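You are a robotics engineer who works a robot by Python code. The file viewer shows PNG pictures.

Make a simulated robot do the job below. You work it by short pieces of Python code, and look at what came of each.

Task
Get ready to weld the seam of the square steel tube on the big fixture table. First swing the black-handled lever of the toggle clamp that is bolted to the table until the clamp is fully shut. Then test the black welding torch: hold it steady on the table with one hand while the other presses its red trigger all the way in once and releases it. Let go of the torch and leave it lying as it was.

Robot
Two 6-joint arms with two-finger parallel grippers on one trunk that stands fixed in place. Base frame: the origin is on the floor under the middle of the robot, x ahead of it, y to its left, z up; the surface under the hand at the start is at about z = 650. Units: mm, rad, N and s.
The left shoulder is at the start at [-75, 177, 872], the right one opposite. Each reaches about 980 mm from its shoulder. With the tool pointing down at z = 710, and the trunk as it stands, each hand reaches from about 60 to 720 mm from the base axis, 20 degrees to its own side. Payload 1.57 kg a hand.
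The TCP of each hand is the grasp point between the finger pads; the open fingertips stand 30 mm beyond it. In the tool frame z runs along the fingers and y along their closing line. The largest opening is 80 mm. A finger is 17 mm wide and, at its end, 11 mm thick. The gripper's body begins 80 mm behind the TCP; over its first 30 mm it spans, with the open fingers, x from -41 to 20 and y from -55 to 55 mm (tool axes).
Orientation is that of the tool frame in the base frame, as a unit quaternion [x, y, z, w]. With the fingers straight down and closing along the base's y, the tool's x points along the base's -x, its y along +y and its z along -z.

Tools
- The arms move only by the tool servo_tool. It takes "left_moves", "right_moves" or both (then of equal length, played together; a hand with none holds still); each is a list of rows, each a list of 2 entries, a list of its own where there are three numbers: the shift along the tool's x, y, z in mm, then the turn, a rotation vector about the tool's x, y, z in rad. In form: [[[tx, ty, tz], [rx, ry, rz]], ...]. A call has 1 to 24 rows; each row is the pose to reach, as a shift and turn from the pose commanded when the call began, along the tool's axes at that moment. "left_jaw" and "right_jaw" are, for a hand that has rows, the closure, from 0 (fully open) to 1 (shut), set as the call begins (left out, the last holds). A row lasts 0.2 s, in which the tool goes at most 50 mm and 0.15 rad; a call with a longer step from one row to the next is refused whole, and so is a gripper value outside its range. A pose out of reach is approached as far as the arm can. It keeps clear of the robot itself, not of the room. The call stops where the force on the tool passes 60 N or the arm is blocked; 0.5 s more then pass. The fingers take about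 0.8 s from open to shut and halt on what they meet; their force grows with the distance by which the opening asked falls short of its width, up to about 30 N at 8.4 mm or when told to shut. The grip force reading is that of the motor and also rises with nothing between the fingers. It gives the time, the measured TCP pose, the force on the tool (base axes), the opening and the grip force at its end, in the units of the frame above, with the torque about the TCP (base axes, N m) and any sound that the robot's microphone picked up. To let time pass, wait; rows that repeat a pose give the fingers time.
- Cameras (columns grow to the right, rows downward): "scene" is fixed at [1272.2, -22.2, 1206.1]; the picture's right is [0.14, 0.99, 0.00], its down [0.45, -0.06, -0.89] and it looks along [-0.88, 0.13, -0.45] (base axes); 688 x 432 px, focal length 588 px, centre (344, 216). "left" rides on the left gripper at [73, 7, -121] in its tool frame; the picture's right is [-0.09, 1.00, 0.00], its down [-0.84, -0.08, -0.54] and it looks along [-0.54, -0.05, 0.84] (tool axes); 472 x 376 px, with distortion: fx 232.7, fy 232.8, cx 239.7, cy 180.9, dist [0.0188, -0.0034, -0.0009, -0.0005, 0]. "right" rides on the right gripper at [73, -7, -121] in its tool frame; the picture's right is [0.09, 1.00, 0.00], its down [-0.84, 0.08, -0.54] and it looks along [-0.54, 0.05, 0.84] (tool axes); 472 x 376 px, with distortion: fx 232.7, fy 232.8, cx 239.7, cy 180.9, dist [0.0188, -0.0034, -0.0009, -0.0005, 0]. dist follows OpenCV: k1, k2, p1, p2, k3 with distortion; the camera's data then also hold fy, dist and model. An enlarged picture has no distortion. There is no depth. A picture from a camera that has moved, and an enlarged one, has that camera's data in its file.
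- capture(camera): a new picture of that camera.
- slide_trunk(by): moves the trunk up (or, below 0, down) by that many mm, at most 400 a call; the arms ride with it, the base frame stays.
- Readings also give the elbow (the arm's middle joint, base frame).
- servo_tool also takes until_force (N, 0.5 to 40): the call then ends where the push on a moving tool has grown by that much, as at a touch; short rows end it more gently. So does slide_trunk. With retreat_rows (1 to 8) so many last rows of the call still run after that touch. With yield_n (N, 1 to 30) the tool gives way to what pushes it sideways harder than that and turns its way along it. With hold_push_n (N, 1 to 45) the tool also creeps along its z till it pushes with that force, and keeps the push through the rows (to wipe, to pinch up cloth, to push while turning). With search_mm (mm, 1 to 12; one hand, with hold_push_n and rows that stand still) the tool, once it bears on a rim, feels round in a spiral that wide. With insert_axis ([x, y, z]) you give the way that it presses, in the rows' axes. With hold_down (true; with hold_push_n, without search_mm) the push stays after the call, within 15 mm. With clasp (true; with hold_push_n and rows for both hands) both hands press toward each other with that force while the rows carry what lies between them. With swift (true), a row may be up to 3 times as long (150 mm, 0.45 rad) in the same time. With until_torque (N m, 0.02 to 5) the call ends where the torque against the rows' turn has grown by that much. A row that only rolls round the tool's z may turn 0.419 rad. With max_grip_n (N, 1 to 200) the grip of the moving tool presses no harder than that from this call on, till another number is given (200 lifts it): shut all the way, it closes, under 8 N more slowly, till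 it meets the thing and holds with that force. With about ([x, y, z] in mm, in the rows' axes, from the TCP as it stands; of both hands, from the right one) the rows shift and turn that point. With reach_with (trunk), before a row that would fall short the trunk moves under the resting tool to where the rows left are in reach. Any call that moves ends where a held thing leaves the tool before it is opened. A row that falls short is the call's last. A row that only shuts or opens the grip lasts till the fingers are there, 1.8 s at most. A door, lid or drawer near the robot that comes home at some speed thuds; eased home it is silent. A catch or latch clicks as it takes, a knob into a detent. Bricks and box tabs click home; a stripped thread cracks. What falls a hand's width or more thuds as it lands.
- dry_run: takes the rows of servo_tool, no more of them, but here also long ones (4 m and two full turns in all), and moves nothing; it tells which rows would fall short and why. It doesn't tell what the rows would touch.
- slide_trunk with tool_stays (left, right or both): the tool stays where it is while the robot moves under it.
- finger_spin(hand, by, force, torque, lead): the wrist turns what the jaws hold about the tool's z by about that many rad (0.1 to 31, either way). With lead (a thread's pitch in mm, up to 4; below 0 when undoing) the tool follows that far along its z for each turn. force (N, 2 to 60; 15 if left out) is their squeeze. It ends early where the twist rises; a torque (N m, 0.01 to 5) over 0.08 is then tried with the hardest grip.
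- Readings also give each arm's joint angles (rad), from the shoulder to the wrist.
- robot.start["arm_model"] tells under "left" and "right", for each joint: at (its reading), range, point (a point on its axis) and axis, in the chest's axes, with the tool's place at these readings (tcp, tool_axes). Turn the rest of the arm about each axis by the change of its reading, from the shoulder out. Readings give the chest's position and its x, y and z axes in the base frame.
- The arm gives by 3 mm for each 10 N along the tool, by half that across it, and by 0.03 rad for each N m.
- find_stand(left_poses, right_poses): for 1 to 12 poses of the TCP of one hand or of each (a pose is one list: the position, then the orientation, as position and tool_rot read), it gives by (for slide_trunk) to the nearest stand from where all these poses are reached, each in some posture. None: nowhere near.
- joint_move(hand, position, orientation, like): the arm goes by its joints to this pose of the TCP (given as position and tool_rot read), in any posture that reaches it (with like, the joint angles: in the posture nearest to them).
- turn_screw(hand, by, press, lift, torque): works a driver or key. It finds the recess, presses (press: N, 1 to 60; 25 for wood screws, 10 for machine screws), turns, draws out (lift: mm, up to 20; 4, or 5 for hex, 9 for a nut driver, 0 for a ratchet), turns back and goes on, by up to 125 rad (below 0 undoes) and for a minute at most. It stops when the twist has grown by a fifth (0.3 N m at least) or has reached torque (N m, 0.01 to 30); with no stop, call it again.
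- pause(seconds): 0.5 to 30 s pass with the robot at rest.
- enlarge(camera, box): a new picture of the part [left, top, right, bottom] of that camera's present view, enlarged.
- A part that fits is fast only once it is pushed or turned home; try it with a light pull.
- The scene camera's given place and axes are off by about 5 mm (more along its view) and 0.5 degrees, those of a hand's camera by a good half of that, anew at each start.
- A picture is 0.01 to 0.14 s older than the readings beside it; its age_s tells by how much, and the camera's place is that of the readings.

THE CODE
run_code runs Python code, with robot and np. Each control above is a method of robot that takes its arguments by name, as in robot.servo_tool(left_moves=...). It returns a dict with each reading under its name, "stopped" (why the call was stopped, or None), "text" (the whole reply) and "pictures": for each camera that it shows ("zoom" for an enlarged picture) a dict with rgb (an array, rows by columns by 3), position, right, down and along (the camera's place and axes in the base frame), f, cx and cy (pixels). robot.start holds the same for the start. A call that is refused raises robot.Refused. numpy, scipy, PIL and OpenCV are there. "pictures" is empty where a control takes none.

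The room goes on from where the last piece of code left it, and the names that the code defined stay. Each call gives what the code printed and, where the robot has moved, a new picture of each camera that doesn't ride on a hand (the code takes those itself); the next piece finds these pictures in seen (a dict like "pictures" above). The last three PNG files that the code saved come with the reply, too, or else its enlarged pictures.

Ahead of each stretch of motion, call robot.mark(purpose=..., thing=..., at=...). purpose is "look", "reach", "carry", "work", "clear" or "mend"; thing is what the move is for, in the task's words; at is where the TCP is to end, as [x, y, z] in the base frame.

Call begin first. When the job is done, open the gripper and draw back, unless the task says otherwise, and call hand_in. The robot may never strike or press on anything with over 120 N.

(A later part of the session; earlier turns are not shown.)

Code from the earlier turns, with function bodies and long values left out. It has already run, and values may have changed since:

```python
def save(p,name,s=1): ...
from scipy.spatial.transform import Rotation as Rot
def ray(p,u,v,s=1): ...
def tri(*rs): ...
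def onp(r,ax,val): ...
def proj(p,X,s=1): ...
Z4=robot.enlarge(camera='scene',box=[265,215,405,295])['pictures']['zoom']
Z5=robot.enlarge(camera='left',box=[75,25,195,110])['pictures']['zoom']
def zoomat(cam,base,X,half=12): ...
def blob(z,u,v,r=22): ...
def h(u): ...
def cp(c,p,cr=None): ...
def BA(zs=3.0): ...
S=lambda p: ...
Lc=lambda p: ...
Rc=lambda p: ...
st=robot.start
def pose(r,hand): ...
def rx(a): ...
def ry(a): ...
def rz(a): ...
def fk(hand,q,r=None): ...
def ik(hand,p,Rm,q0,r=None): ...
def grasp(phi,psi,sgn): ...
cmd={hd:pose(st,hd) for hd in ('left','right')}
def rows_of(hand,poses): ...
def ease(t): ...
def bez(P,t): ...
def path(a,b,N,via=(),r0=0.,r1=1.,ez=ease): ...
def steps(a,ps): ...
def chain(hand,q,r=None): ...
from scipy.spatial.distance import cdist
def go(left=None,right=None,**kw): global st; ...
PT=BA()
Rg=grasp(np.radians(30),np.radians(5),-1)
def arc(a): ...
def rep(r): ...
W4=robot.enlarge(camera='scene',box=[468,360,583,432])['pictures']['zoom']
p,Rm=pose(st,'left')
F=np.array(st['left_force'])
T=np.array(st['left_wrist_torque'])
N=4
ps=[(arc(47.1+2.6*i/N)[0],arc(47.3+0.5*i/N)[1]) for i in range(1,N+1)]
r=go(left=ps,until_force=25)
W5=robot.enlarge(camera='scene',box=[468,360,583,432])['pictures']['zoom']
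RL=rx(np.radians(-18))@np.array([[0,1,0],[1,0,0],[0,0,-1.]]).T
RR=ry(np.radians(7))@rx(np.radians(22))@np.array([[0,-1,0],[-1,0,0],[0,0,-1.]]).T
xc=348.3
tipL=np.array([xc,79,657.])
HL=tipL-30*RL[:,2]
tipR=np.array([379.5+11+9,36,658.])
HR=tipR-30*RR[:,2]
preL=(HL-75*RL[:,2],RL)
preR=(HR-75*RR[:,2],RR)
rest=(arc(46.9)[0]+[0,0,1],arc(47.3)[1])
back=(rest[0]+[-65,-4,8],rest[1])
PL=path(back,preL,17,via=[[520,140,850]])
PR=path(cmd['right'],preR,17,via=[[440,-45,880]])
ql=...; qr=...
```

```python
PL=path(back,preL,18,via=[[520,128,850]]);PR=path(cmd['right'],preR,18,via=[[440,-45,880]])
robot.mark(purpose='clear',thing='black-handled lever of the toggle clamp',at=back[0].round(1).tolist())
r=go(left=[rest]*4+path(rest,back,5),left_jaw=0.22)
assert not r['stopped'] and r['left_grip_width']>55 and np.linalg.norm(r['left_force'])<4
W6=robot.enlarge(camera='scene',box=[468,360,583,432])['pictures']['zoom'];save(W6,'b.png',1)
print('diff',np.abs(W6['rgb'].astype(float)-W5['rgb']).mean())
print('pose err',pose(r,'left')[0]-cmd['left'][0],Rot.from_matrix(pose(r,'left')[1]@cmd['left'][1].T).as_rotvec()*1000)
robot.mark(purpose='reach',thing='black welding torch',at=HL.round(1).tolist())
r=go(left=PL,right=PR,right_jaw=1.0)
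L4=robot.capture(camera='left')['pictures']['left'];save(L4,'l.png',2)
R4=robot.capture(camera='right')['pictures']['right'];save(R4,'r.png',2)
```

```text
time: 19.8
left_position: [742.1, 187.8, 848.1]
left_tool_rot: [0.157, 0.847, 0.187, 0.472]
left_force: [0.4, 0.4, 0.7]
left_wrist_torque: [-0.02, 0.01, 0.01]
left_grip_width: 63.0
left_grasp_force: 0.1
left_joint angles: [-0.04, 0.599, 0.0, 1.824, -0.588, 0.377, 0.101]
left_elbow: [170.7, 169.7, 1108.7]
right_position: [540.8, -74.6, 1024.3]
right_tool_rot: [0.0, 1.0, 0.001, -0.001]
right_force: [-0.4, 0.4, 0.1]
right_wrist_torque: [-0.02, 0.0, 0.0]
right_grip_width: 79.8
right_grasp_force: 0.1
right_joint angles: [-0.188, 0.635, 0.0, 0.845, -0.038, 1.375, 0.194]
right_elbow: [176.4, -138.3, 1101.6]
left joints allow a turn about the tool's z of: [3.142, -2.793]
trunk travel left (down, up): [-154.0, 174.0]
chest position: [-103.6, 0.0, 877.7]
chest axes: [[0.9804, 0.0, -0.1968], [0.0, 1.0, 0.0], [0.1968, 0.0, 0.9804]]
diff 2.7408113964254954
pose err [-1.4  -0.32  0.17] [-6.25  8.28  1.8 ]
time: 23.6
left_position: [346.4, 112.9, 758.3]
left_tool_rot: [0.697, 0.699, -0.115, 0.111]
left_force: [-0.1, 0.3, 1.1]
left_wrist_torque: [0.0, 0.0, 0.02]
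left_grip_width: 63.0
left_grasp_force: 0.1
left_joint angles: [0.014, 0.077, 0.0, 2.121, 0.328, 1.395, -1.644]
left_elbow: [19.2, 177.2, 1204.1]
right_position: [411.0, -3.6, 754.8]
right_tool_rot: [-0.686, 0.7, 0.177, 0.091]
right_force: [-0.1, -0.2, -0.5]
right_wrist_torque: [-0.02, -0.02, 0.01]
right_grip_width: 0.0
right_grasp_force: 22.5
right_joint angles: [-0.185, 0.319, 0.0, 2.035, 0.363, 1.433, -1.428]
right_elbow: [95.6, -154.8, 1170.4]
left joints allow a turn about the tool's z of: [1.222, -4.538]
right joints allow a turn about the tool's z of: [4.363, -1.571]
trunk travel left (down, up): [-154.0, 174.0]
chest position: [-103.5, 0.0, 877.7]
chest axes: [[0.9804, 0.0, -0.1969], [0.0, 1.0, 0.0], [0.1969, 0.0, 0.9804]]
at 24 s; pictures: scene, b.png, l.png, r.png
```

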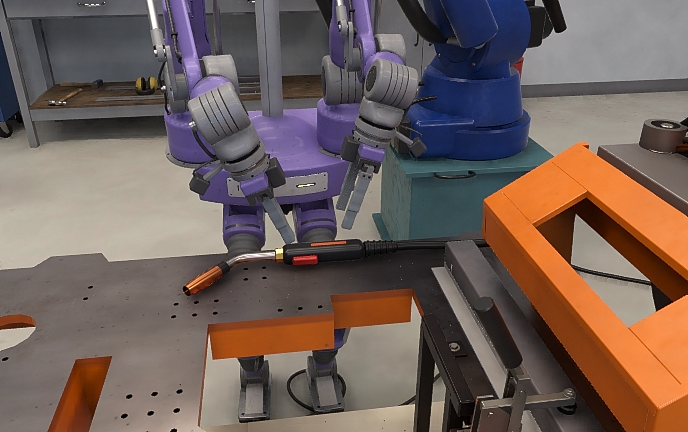

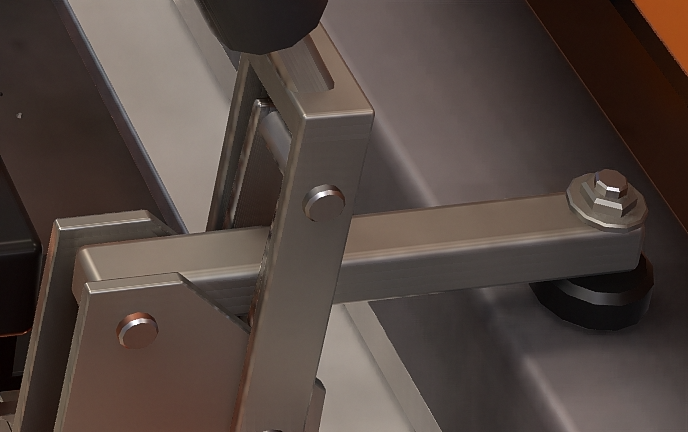

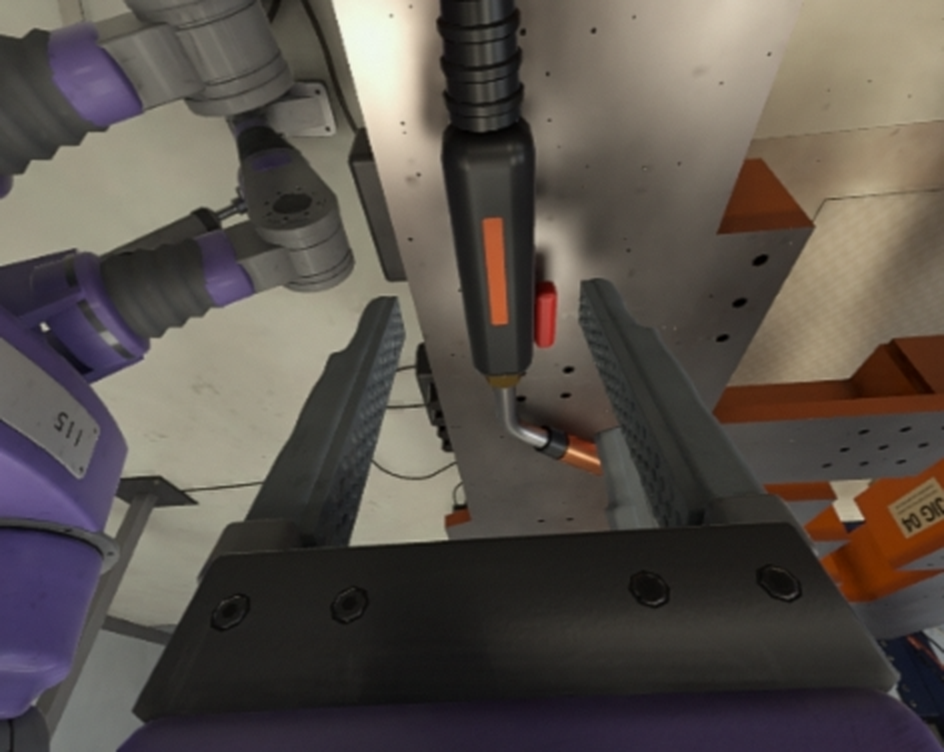

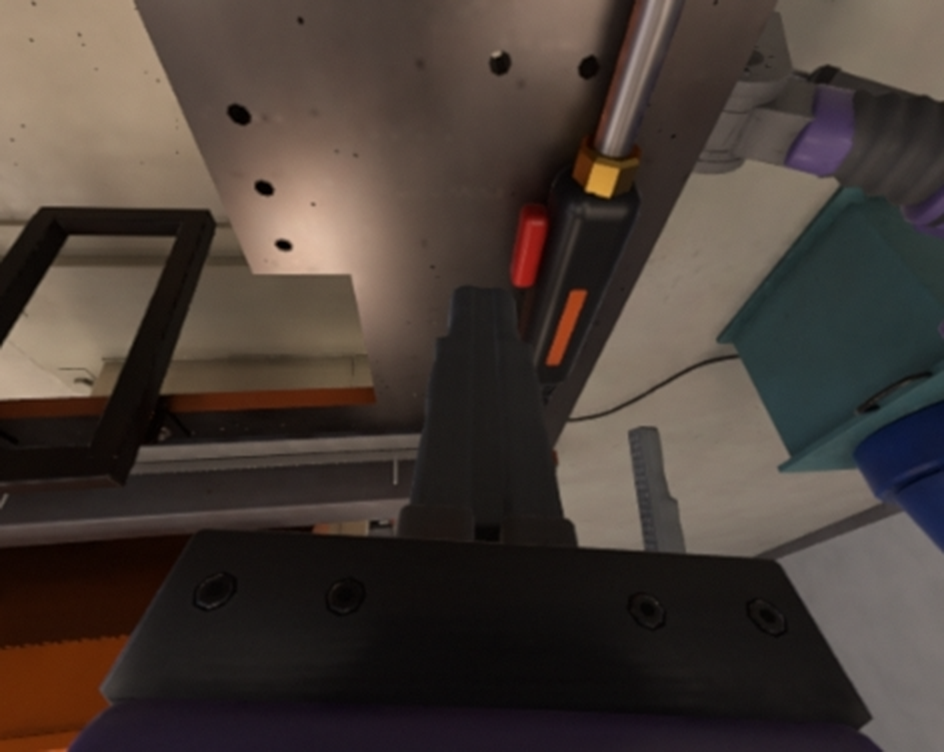

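```python
V1=robot.enlarge(camera='left',box=[185,90,325,202])['pictures']['zoom'];save(V1,'a.png',2)
V2=robot.enlarge(camera='right',box=[200,85,340,197])['pictures']['zoom'];save(V2,'b.png',2)
for k in ('lab1','lab2','lab3','lab4'):print(k,proj(Lc(V1),PT[k],2),proj(Rc(V2),PT[k],2))
p,Rm=pose(st,'left');print([proj(Lc(V1),p+Rm@[8.5,s*31.5,30],2) for s in(-1,1)])
p,Rm=pose(st,'right');print([proj(Rc(V2),p+Rm@[8.5,s*11,30],2) for s in(-1,0,1)])
for hd in('left','right'):print(hd,pose(st,hd)[0]-cmd[hd][0],Rot.from_matrix(pose(st,hd)[1]@cmd[hd][1].T).as_rotvec()*1000)
```

```text
lab1 [396.92 489.3 ] [636.29 402.3 ]
lab2 [448.07 486.63] [584.42 401.69]
lab3 [358.72 135.08] [541.5  651.67]
lab4 [422.12 130.99] [499.23 650.57]
[array([ 88.36, 386.73]), array([686.  , 338.26])]
[array([158.17, 387.35]), array([263.23, 395.64]), array([367.66, 403.87])]
left [-1.9   1.45  1.44] [-6.84  6.03  1.91]
right [-0.36 -0.27  0.17] [-1.72  1.06  3.88]
at 24 s; pictures: a.png, b.png
```

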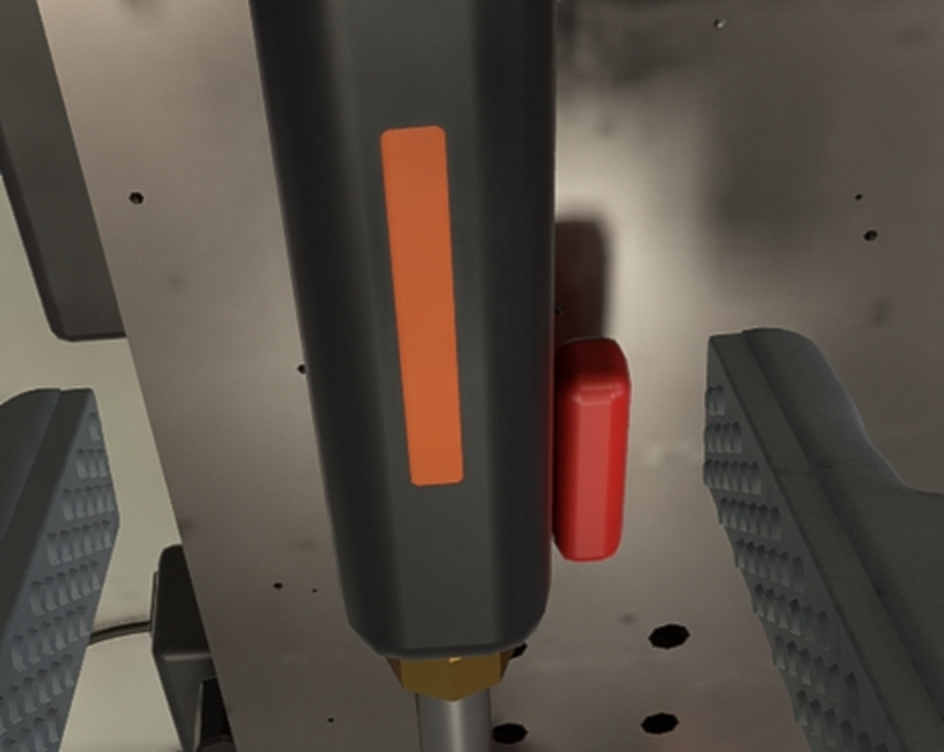

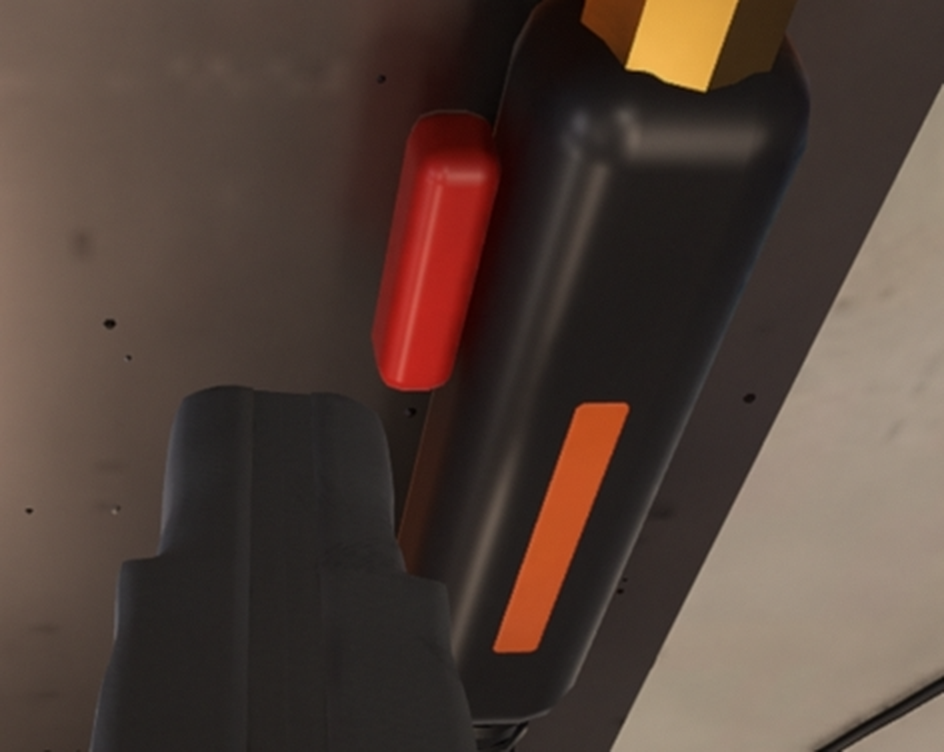

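```python
cmd['left']=pose(st,'left')
tipL=np.array([349.0,80,656.]);HL=tipL-30*RL[:,2]
tipR=np.array([400.5,36,657.]);HR=tipR-30*RR[:,2]
robot.mark(purpose='reach',thing='black welding torch',at=HL.round(1).tolist())
r=go(left=path(cmd['left'],(HL,RL),7),right=path(cmd['right'],(HR,RR),7))
if not r['stopped'] and np.linalg.norm(r['left_force'])<4 and np.linalg.norm(r['right_force'])<4:
    r=go(left=[(HL,RL)]*3,left_jaw=1.0)
def views():
    a=robot.enlarge(camera='left',box=[165,110,345,254])['pictures']['zoom'];save(a,'a.png',2)
    b=robot.enlarge(camera='right',box=[200,95,360,223])['pictures']['zoom'];save(b,'b.png',2)
    c=robot.enlarge(camera='scene',box=[170,180,400,324])['pictures']['zoom'];save(c,'c.png',2)
    return a,b,c
U0=views()
```

```text
time: 25.4
left_position: [349.3, 88.3, 685.5]
left_tool_rot: [0.698, 0.699, -0.112, 0.108]
left_force: [-0.7, -0.6, 0.2]
left_wrist_torque: [0.01, -0.02, 0.02]
left_grip_width: 63.0
left_grasp_force: 0.0
left_joint angles: [-0.051, 0.269, 0.0, 2.365, 0.309, 1.372, -1.58]
left_elbow: [78.1, 170.9, 1179.0]
right_position: [402.7, 26.5, 684.7]
right_tool_rot: [-0.685, 0.701, 0.176, 0.091]
right_force: [0.7, 0.6, -0.1]
right_wrist_torque: [-0.01, 0.01, -0.03]
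right_grip_width: 0.0
right_grasp_force: 22.9
right_joint angles: [-0.241, 0.464, 0.0, 2.224, 0.356, 1.414, -1.372]
right_elbow: [132.3, -139.3, 1142.0]
left joints allow a turn about the tool's z of: [1.396, -4.538]
right joints allow a turn about the tool's z of: [4.363, -1.571]
trunk travel left (down, up): [-154.0, 174.0]
chest position: [-103.6, 0.0, 877.7]
chest axes: [[0.9805, 0.0, -0.1968], [0.0, 1.0, 0.0], [0.1968, 0.0, 0.9805]]
time: 26.6
left_position: [349.5, 88.4, 685.6]
left_tool_rot: [0.698, 0.699, -0.112, 0.108]
left_force: [1.0, -0.9, 0.1]
left_mean force: [-0.1, 0.05, 0.14]
left_wrist_torque: [0.19, -0.02, 0.09]
left_grip_width: 37.6
left_grasp_force: 29.9
left_joint angles: [-0.051, 0.267, 0.0, 2.365, 0.309, 1.37, -1.58]
left_elbow: [78.1, 170.9, 1179.0]
right_position: [402.8, 26.4, 684.9]
right_tool_rot: [-0.685, 0.701, 0.176, 0.091]
right_force: [-1.5, -0.4, -0.5]
right_mean force: [0.19, -0.08, -0.14]
right_wrist_torque: [-0.01, -0.01, 0.01]
right_grip_width: 0.0
right_grasp_force: 22.7
right_joint angles: [-0.241, 0.464, 0.0, 2.222, 0.356, 1.414, -1.372]
right_elbow: [132.3, -139.3, 1142.0]
left joints allow a turn about the tool's z of: [1.396, -4.538]
trunk travel left (down, up): [-154.0, 174.0]
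chest position: [-103.6, 0.0, 877.7]
chest axes: [[0.9804, 0.0, -0.1968], [0.0, 1.0, 0.0], [0.1968, 0.0, 0.9804]]
at 27 s; pictures: scene, a.png, b.png, c.png
```

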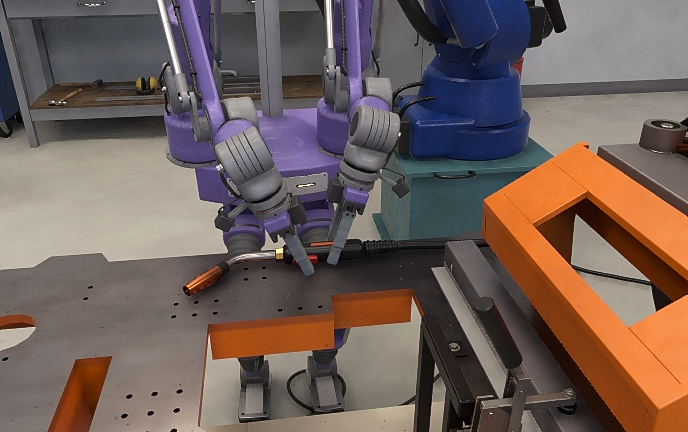

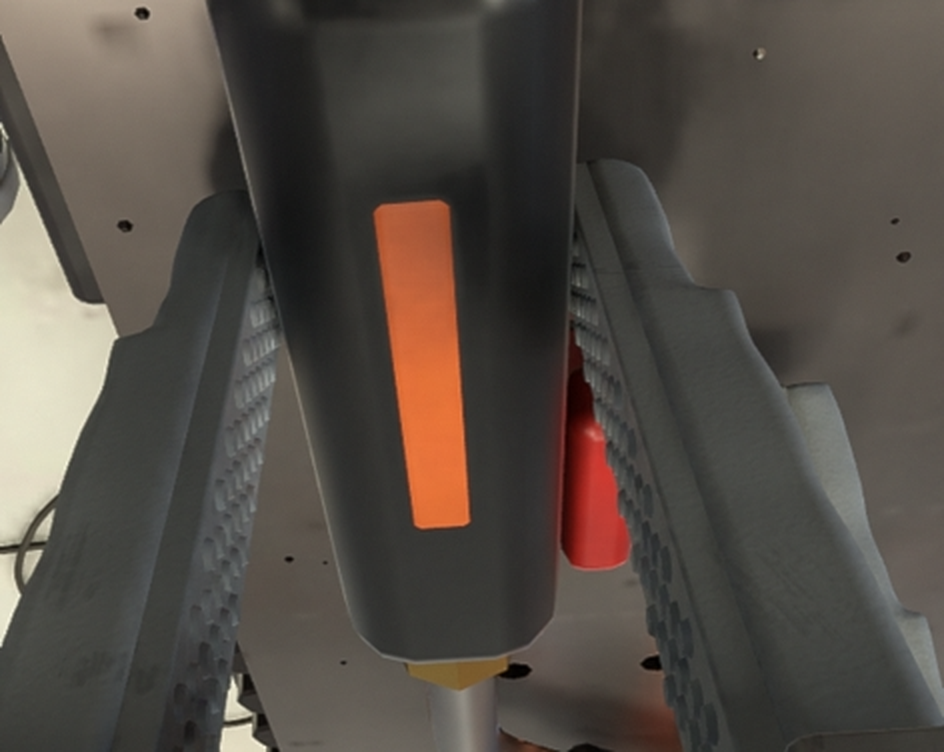

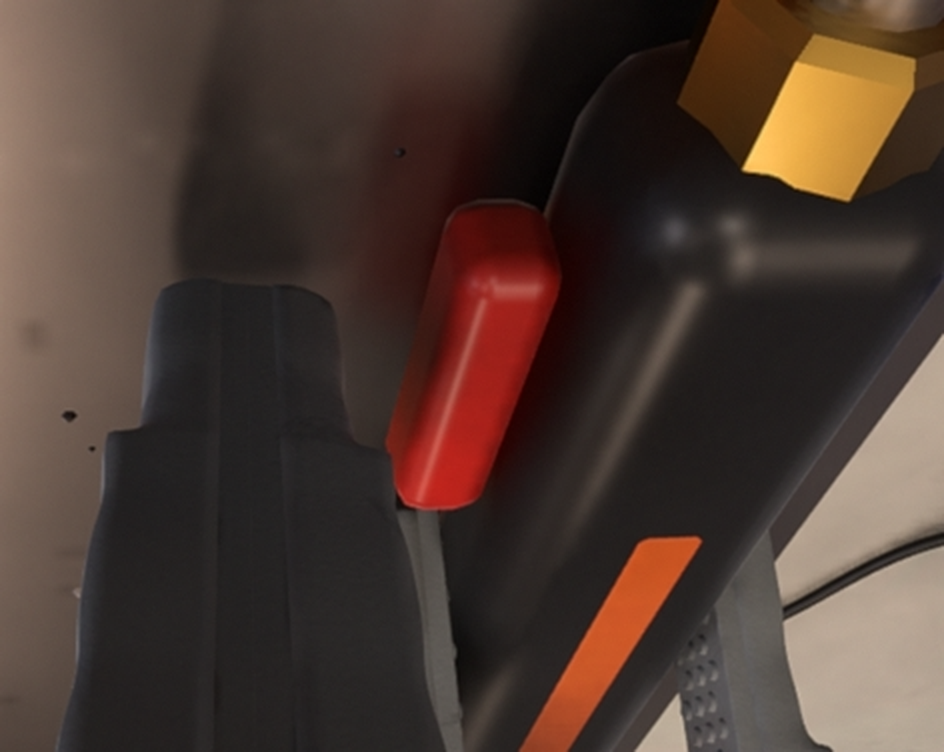

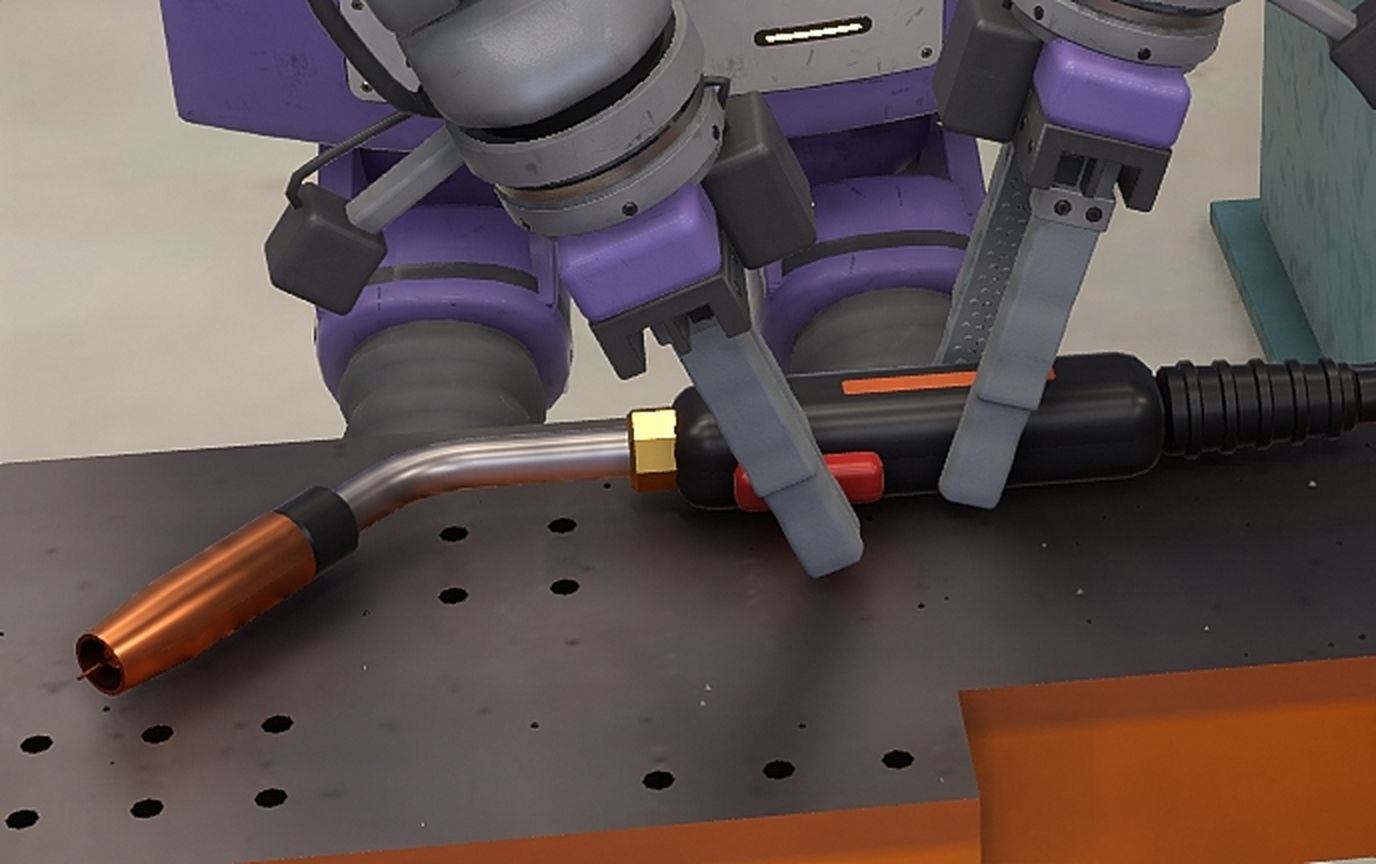

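```python
robot.mark(purpose='work',thing='red trigger of the welding torch',at=(HR-[19,0,0]).round(1).tolist())
P_=(HR-[16,0,0],RR)
r=go(right=path(cmd['right'],P_,6))
U1=views()
```

```text
time: 28.1
left_position: [349.1, 88.6, 685.6]
left_tool_rot: [0.699, 0.698, -0.113, 0.109]
left_force: [-4.1, 1.8, -0.6]
left_wrist_torque: [-0.34, -0.02, -0.13]
left_grip_width: 37.6
left_grasp_force: 29.8
left_joint angles: [-0.051, 0.267, 0.0, 2.365, 0.309, 1.372, -1.583]
left_elbow: [78.1, 170.9, 1179.0]
right_position: [387.5, 24.8, 685.2]
right_tool_rot: [-0.684, 0.702, 0.176, 0.092]
right_force: [5.2, 0.5, 1.3]
right_wrist_torque: [0.02, -0.12, -0.05]
right_grip_width: 0.0
right_grasp_force: 22.3
right_joint angles: [-0.246, 0.433, 0.0, 2.255, 0.356, 1.408, -1.368]
right_elbow: [122.6, -139.9, 1149.9]
right joints allow a turn about the tool's z of: [4.363, -1.571]
trunk travel left (down, up): [-154.0, 174.0]
chest position: [-103.6, 0.1, 877.7]
chest axes: [[0.9805, 0.0, -0.1967], [0.0, 1.0, -0.0001], [0.1967, 0.0001, 0.9805]]
heard: click
at 28 s; pictures: scene, a.png, b.png, c.png
```

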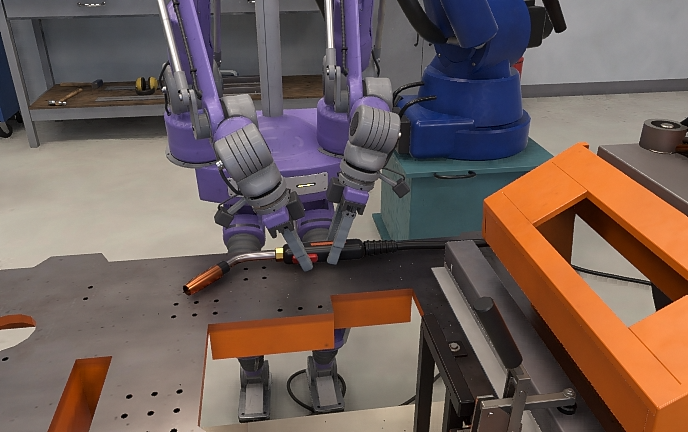

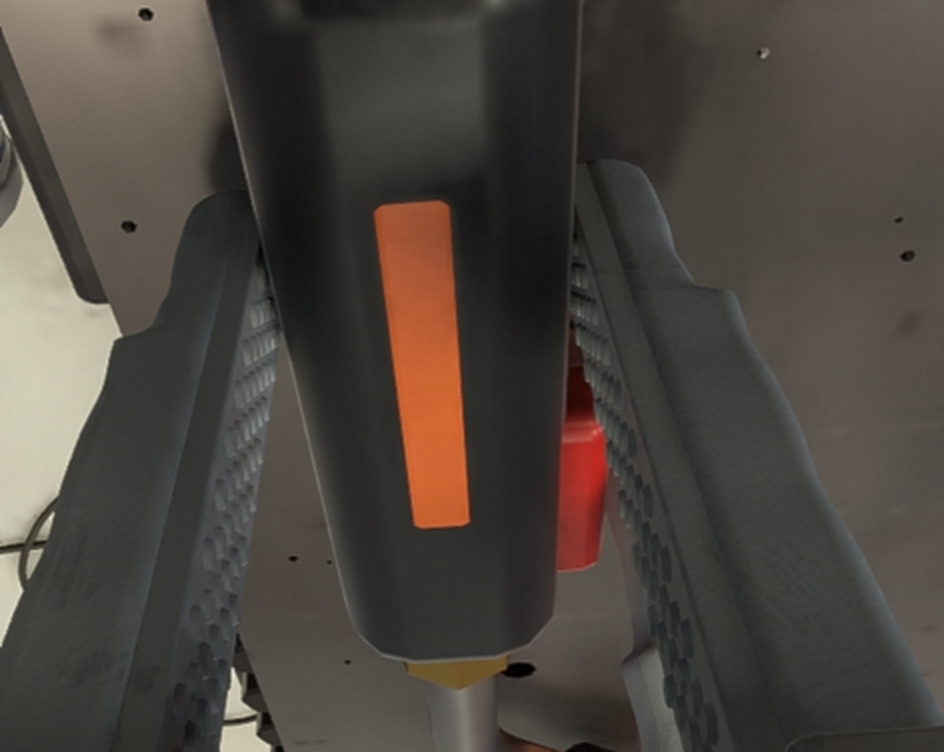

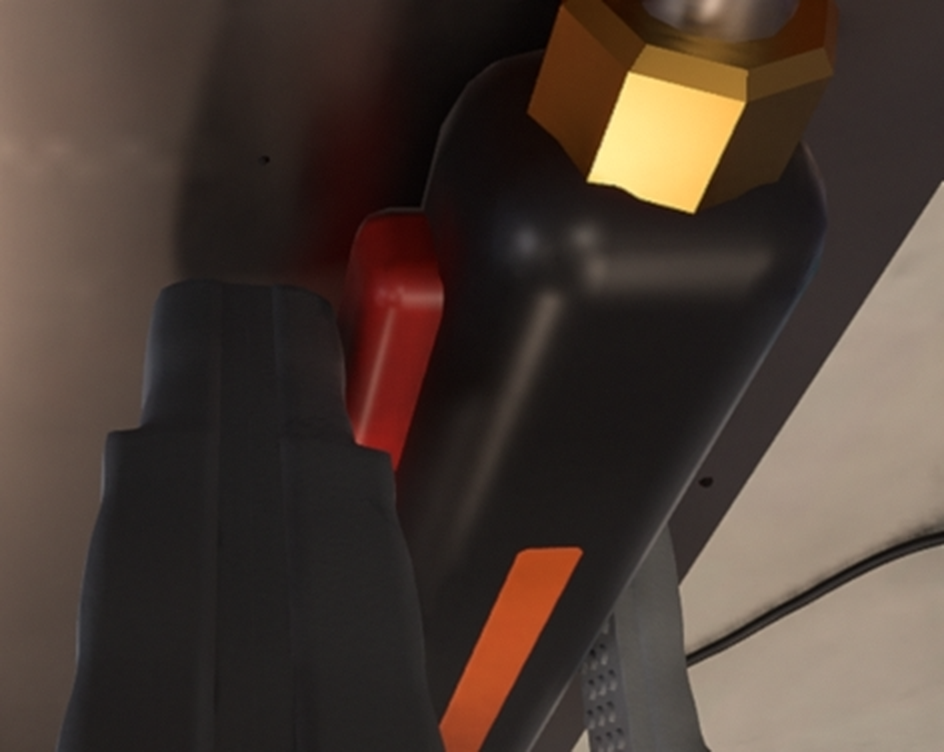

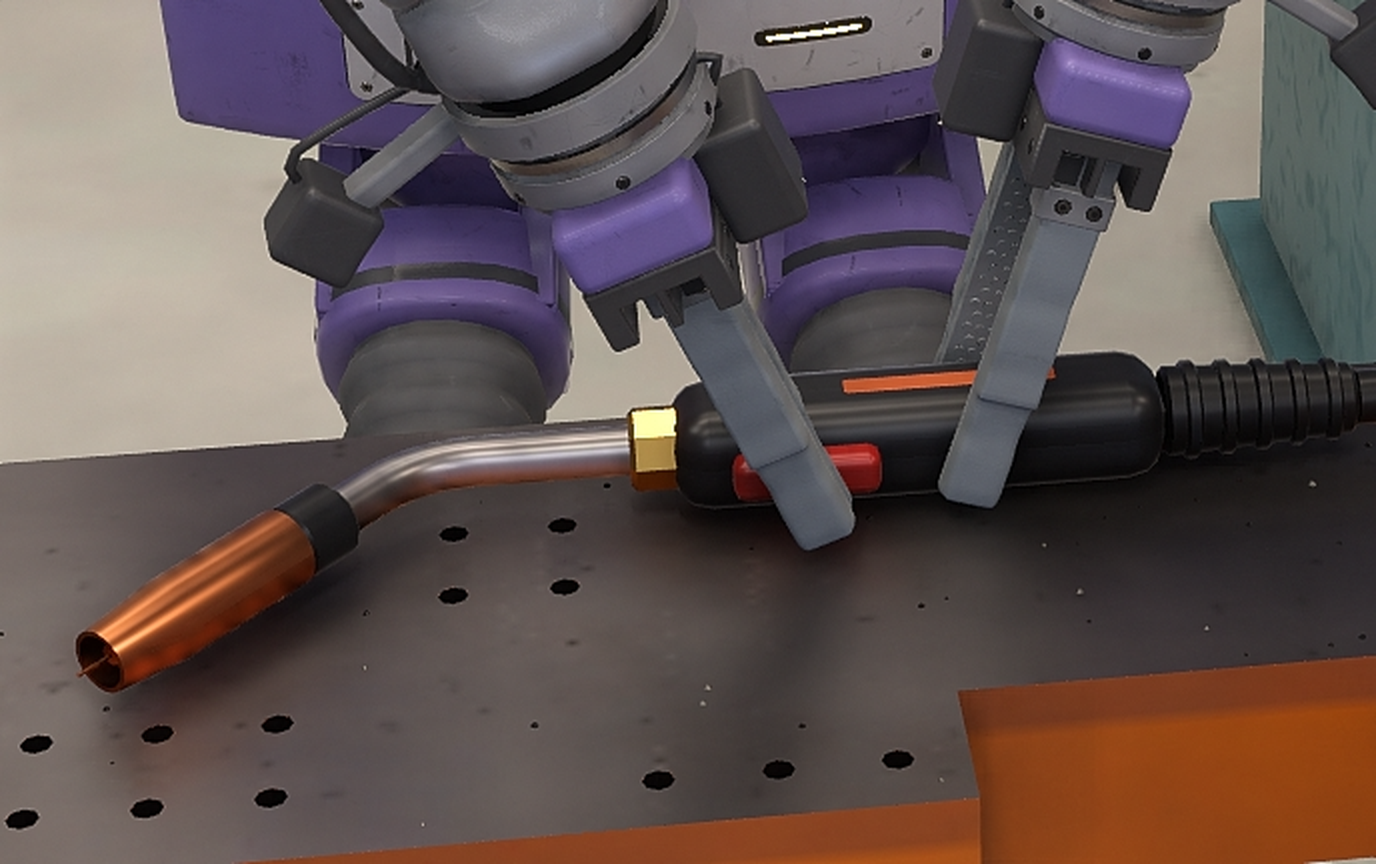

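```python
r=go(right=path(cmd['right'],(HR-[19,0,0],RR),2))
U2=views()
def rededge(z):
    a=z['rgb'].astype(float);m=(a[...,0]>1.8*a[...,1]+20)&(a[...,0]>1.8*a[...,2]+20)
    return [np.where(m[v,270:330])[0].max()+270 for v in (270,274,278)]
print([rededge(U[0]) for U in (U0,U1,U2)])
```

```text
time: 28.8
left_position: [348.4, 89.3, 685.2]
left_tool_rot: [0.7, 0.697, -0.113, 0.109]
left_force: [-4.2, 1.5, 0.8]
left_wrist_torque: [0.28, -0.02, -0.24]
left_grip_width: 37.6
left_grasp_force: 29.5
left_joint angles: [-0.049, 0.267, 0.0, 2.365, 0.311, 1.374, -1.587]
left_elbow: [78.1, 170.9, 1179.0]
right_position: [387.4, 24.9, 686.1]
right_tool_rot: [-0.684, 0.702, 0.174, 0.093]
right_force: [4.9, 0.5, -0.9]
right_wrist_torque: [0.0, -0.17, -0.11]
right_grip_width: 0.0
right_grasp_force: 22.2
right_joint angles: [-0.248, 0.429, 0.0, 2.257, 0.354, 1.405, -1.367]
right_elbow: [121.3, -144.6, 1151.1]
right joints allow a turn about the tool's z of: [4.363, -1.571]
trunk travel left (down, up): [-154.0, 174.0]
chest position: [-103.5, 0.0, 877.7]
chest axes: [[0.9804, 0.0, -0.1969], [0.0, 1.0, -0.0001], [0.1969, 0.0001, 0.9804]]
[[np.int64(314), np.int64(313), np.int64(312)], [np.int64(299), np.int64(298), np.int64(298)], [np.int64(298), np.int64(298), np.int64(297)]]
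at 29 s; pictures: scene, a.png, b.png, c.png
```

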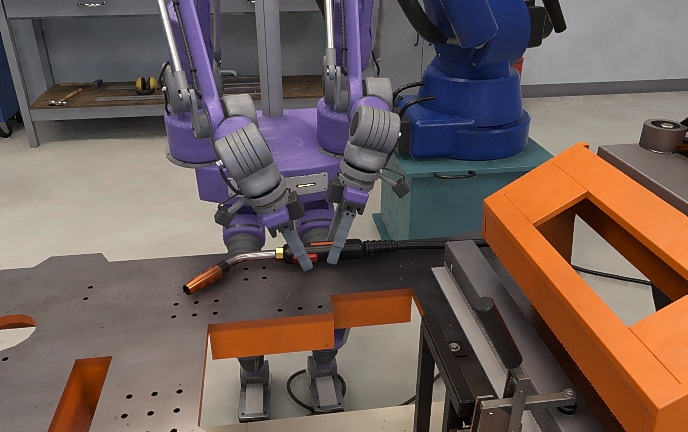

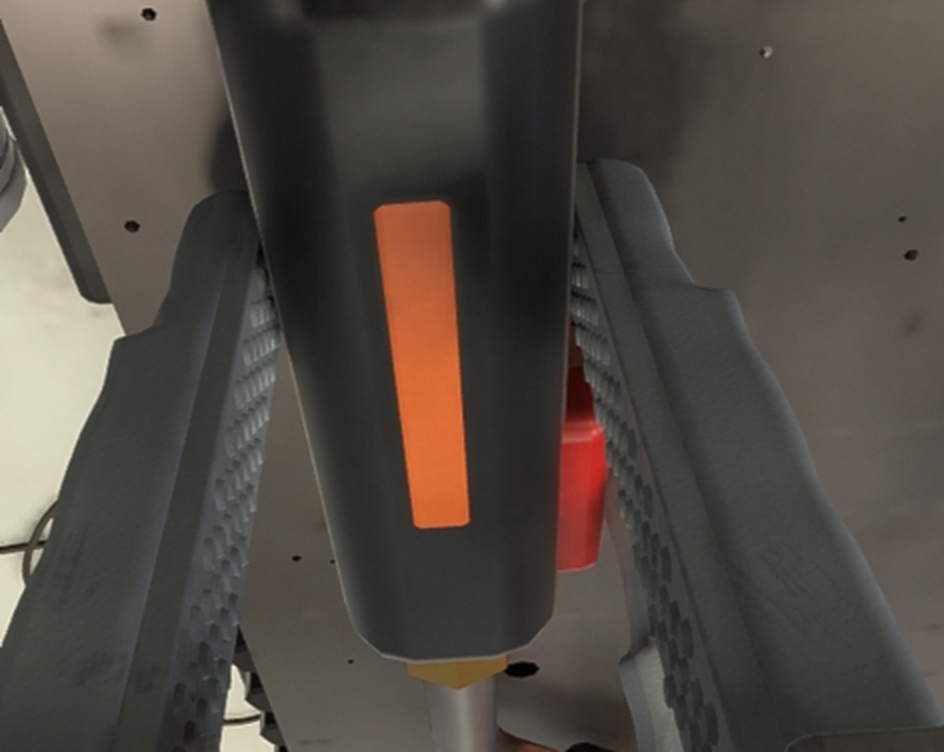

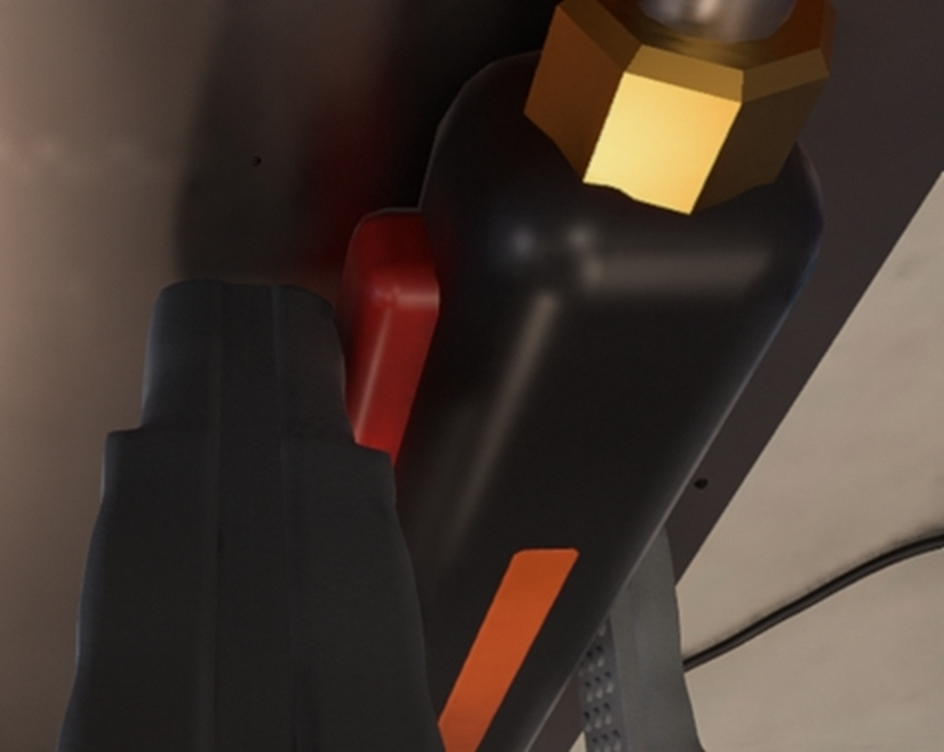

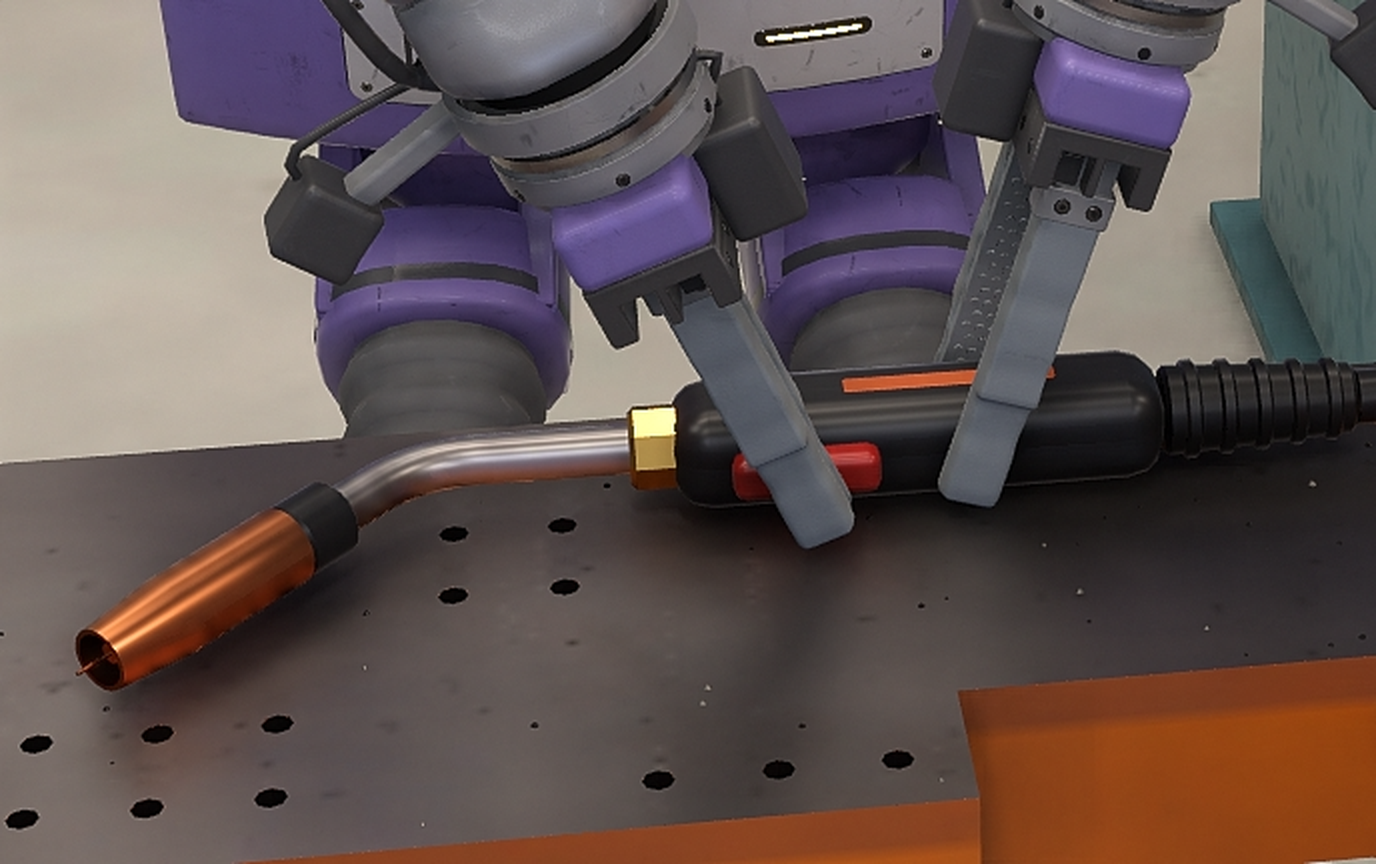

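```python
r=go(right=path(cmd['right'],(HR-[23,0,0],RR),3))
U3=views()
print([rededge(U[0]) for U in (U0,U1,U2,U3)])
```

```text
time: 29.7
left_position: [346.6, 87.8, 684.3]
left_tool_rot: [0.702, 0.695, -0.115, 0.106]
left_force: [-9.3, 1.6, 0.8]
left_wrist_torque: [0.13, 0.16, -0.48]
left_grip_width: 37.6
left_grasp_force: 29.7
left_joint angles: [-0.049, 0.267, 0.0, 2.365, 0.311, 1.381, -1.593]
left_elbow: [78.1, 170.9, 1179.0]
right_position: [383.3, 24.7, 686.6]
right_tool_rot: [-0.685, 0.702, 0.172, 0.094]
right_force: [11.1, -0.2, 0.0]
right_wrist_torque: [-0.03, -0.32, -0.11]
right_grip_width: 0.0
right_grasp_force: 22.1
right_joint angles: [-0.251, 0.419, 0.0, 2.265, 0.351, 1.398, -1.361]
right_elbow: [120.1, -143.0, 1152.2]
right joints allow a turn about the tool's z of: [4.363, -1.571]
trunk travel left (down, up): [-154.0, 174.0]
chest position: [-103.5, 0.0, 877.7]
chest axes: [[0.9804, 0.0, -0.1969], [0.0, 1.0, -0.0001], [0.1969, 0.0001, 0.9804]]
[[np.int64(314), np.int64(313), np.int64(312)], [np.int64(299), np.int64(298), np.int64(298)], [np.int64(298), np.int64(298), np.int64(297)], [np.int64(298), np.int64(298), np.int64(297)]]
at 30 s; pictures: scene, a.png, b.png, c.png
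```

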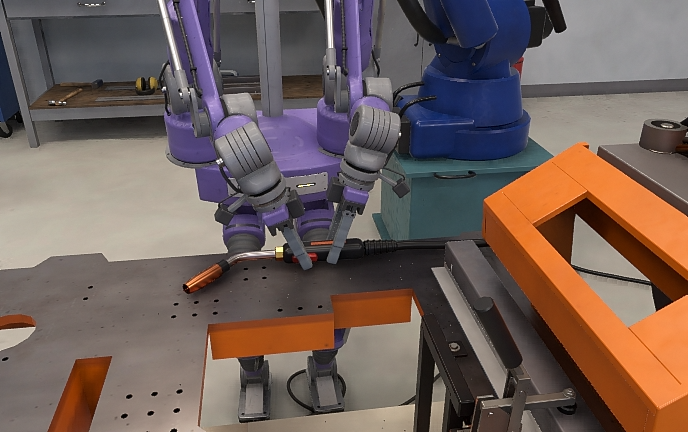

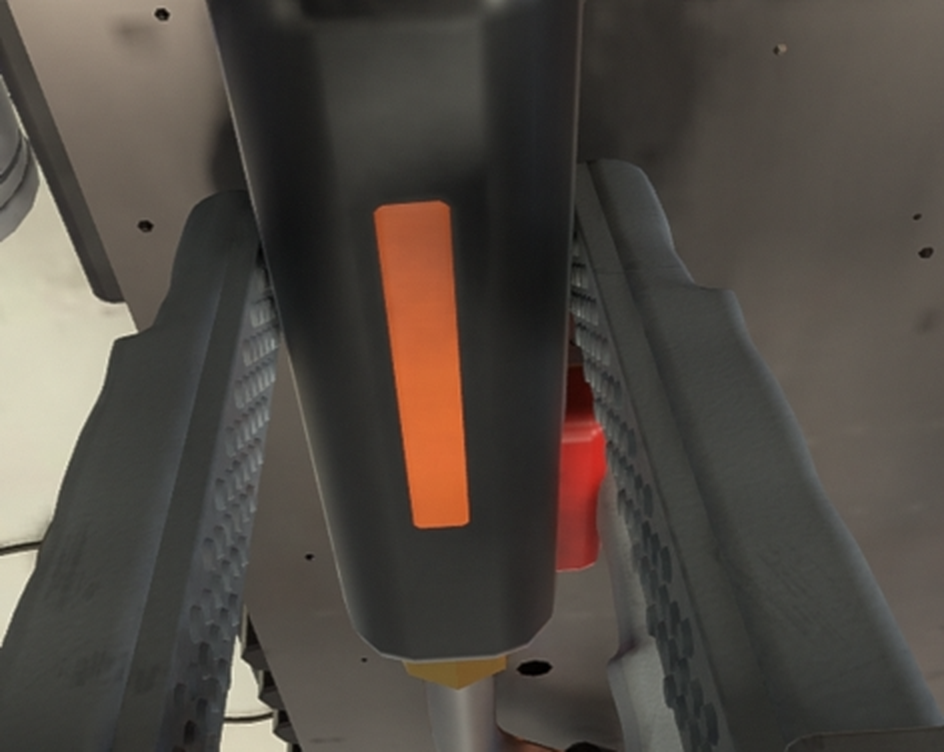

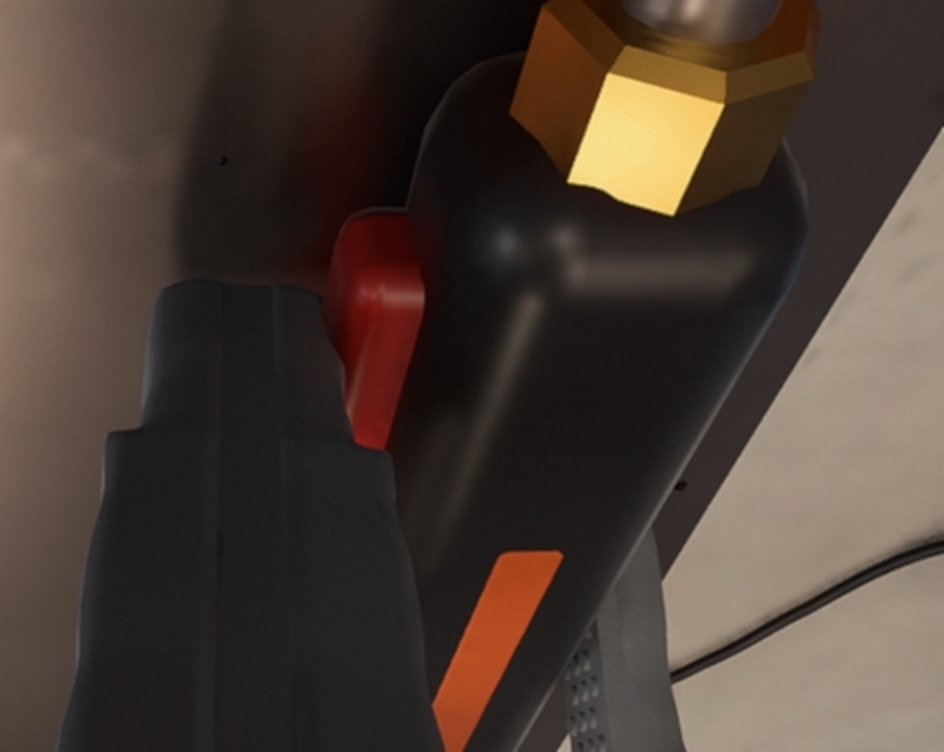

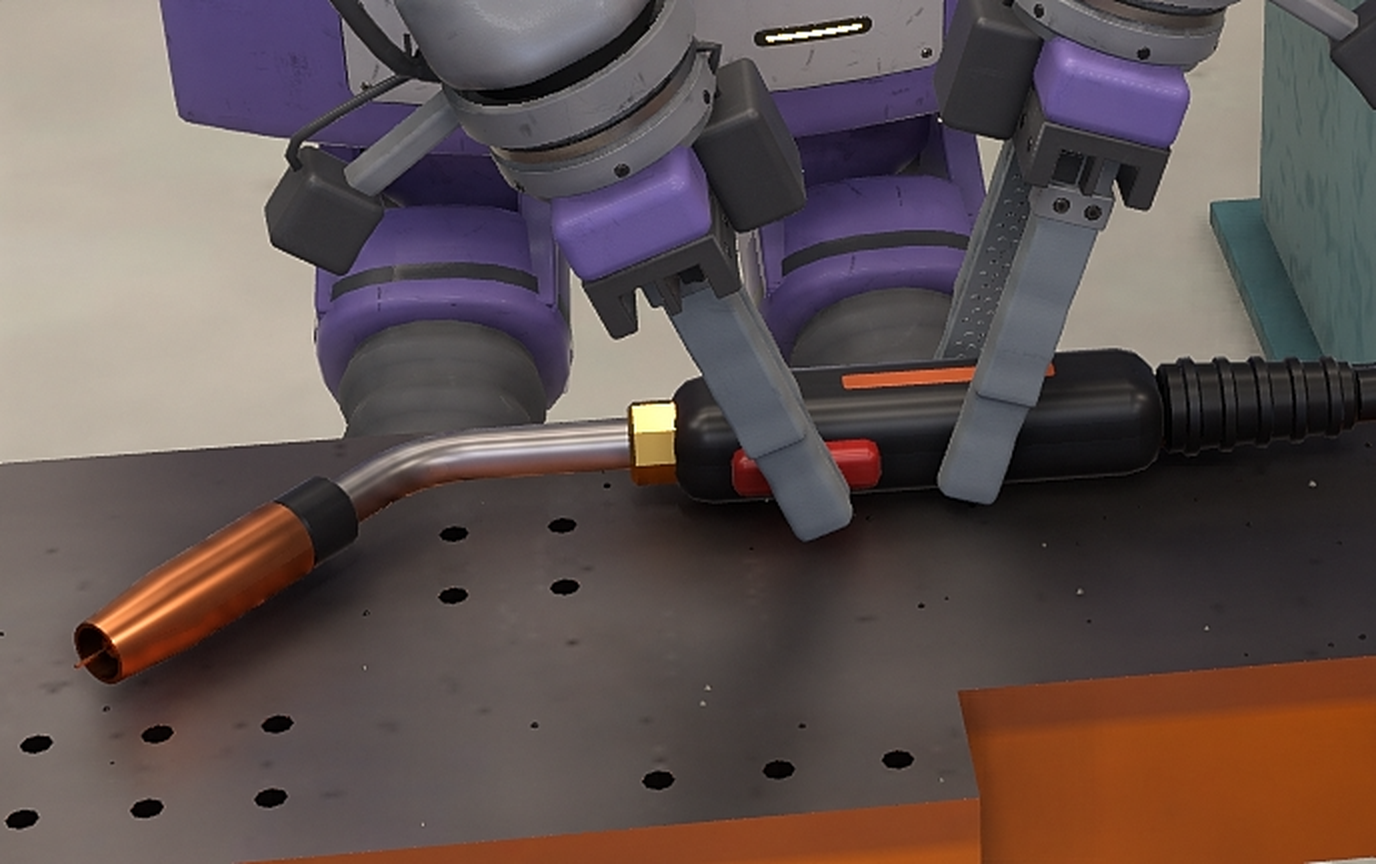

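```python
up1=(HR-50*RR[:,2],RR)
robot.mark(purpose='clear',thing='red trigger of the welding torch',at=up1[0].round(1).tolist())
r=go(right=path(cmd['right'],up1,8,via=[HR+[0,0,0],HR+[3,0,0]]))
U4=views()
print([rededge(U[0]) for U in (U0,U3,U4)])
```

```text
time: 31.8
left_position: [349.7, 88.1, 685.5]
left_tool_rot: [0.698, 0.699, -0.111, 0.109]
left_force: [-1.0, 1.8, 0.5]
left_wrist_torque: [-0.18, -0.03, -0.07]
left_grip_width: 37.6
left_grasp_force: 30.3
left_joint angles: [-0.049, 0.269, 0.0, 2.365, 0.311, 1.37, -1.585]
left_elbow: [78.1, 170.9, 1179.0]
right_position: [407.5, 7.9, 731.2]
right_tool_rot: [-0.685, 0.701, 0.176, 0.091]
right_force: [0.3, -0.2, -0.5]
right_wrist_torque: [0.01, 0.01, 0.0]
right_grip_width: 0.0
right_grasp_force: 23.0
right_joint angles: [-0.206, 0.368, 0.0, 2.101, 0.361, 1.426, -1.405]
right_elbow: [107.4, -152.7, 1161.0]
right joints allow a turn about the tool's z of: [4.363, -1.571]
trunk travel left (down, up): [-154.0, 174.0]
chest position: [-103.6, 0.1, 877.6]
chest axes: [[0.9805, 0.0, -0.1968], [0.0, 1.0, -0.0001], [0.1968, 0.0001, 0.9805]]
[[np.int64(314), np.int64(313), np.int64(312)], [np.int64(298), np.int64(298), np.int64(297)], [np.int64(314), np.int64(313), np.int64(312)]]
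at 32 s; pictures: scene, a.png, b.png, c.png
```

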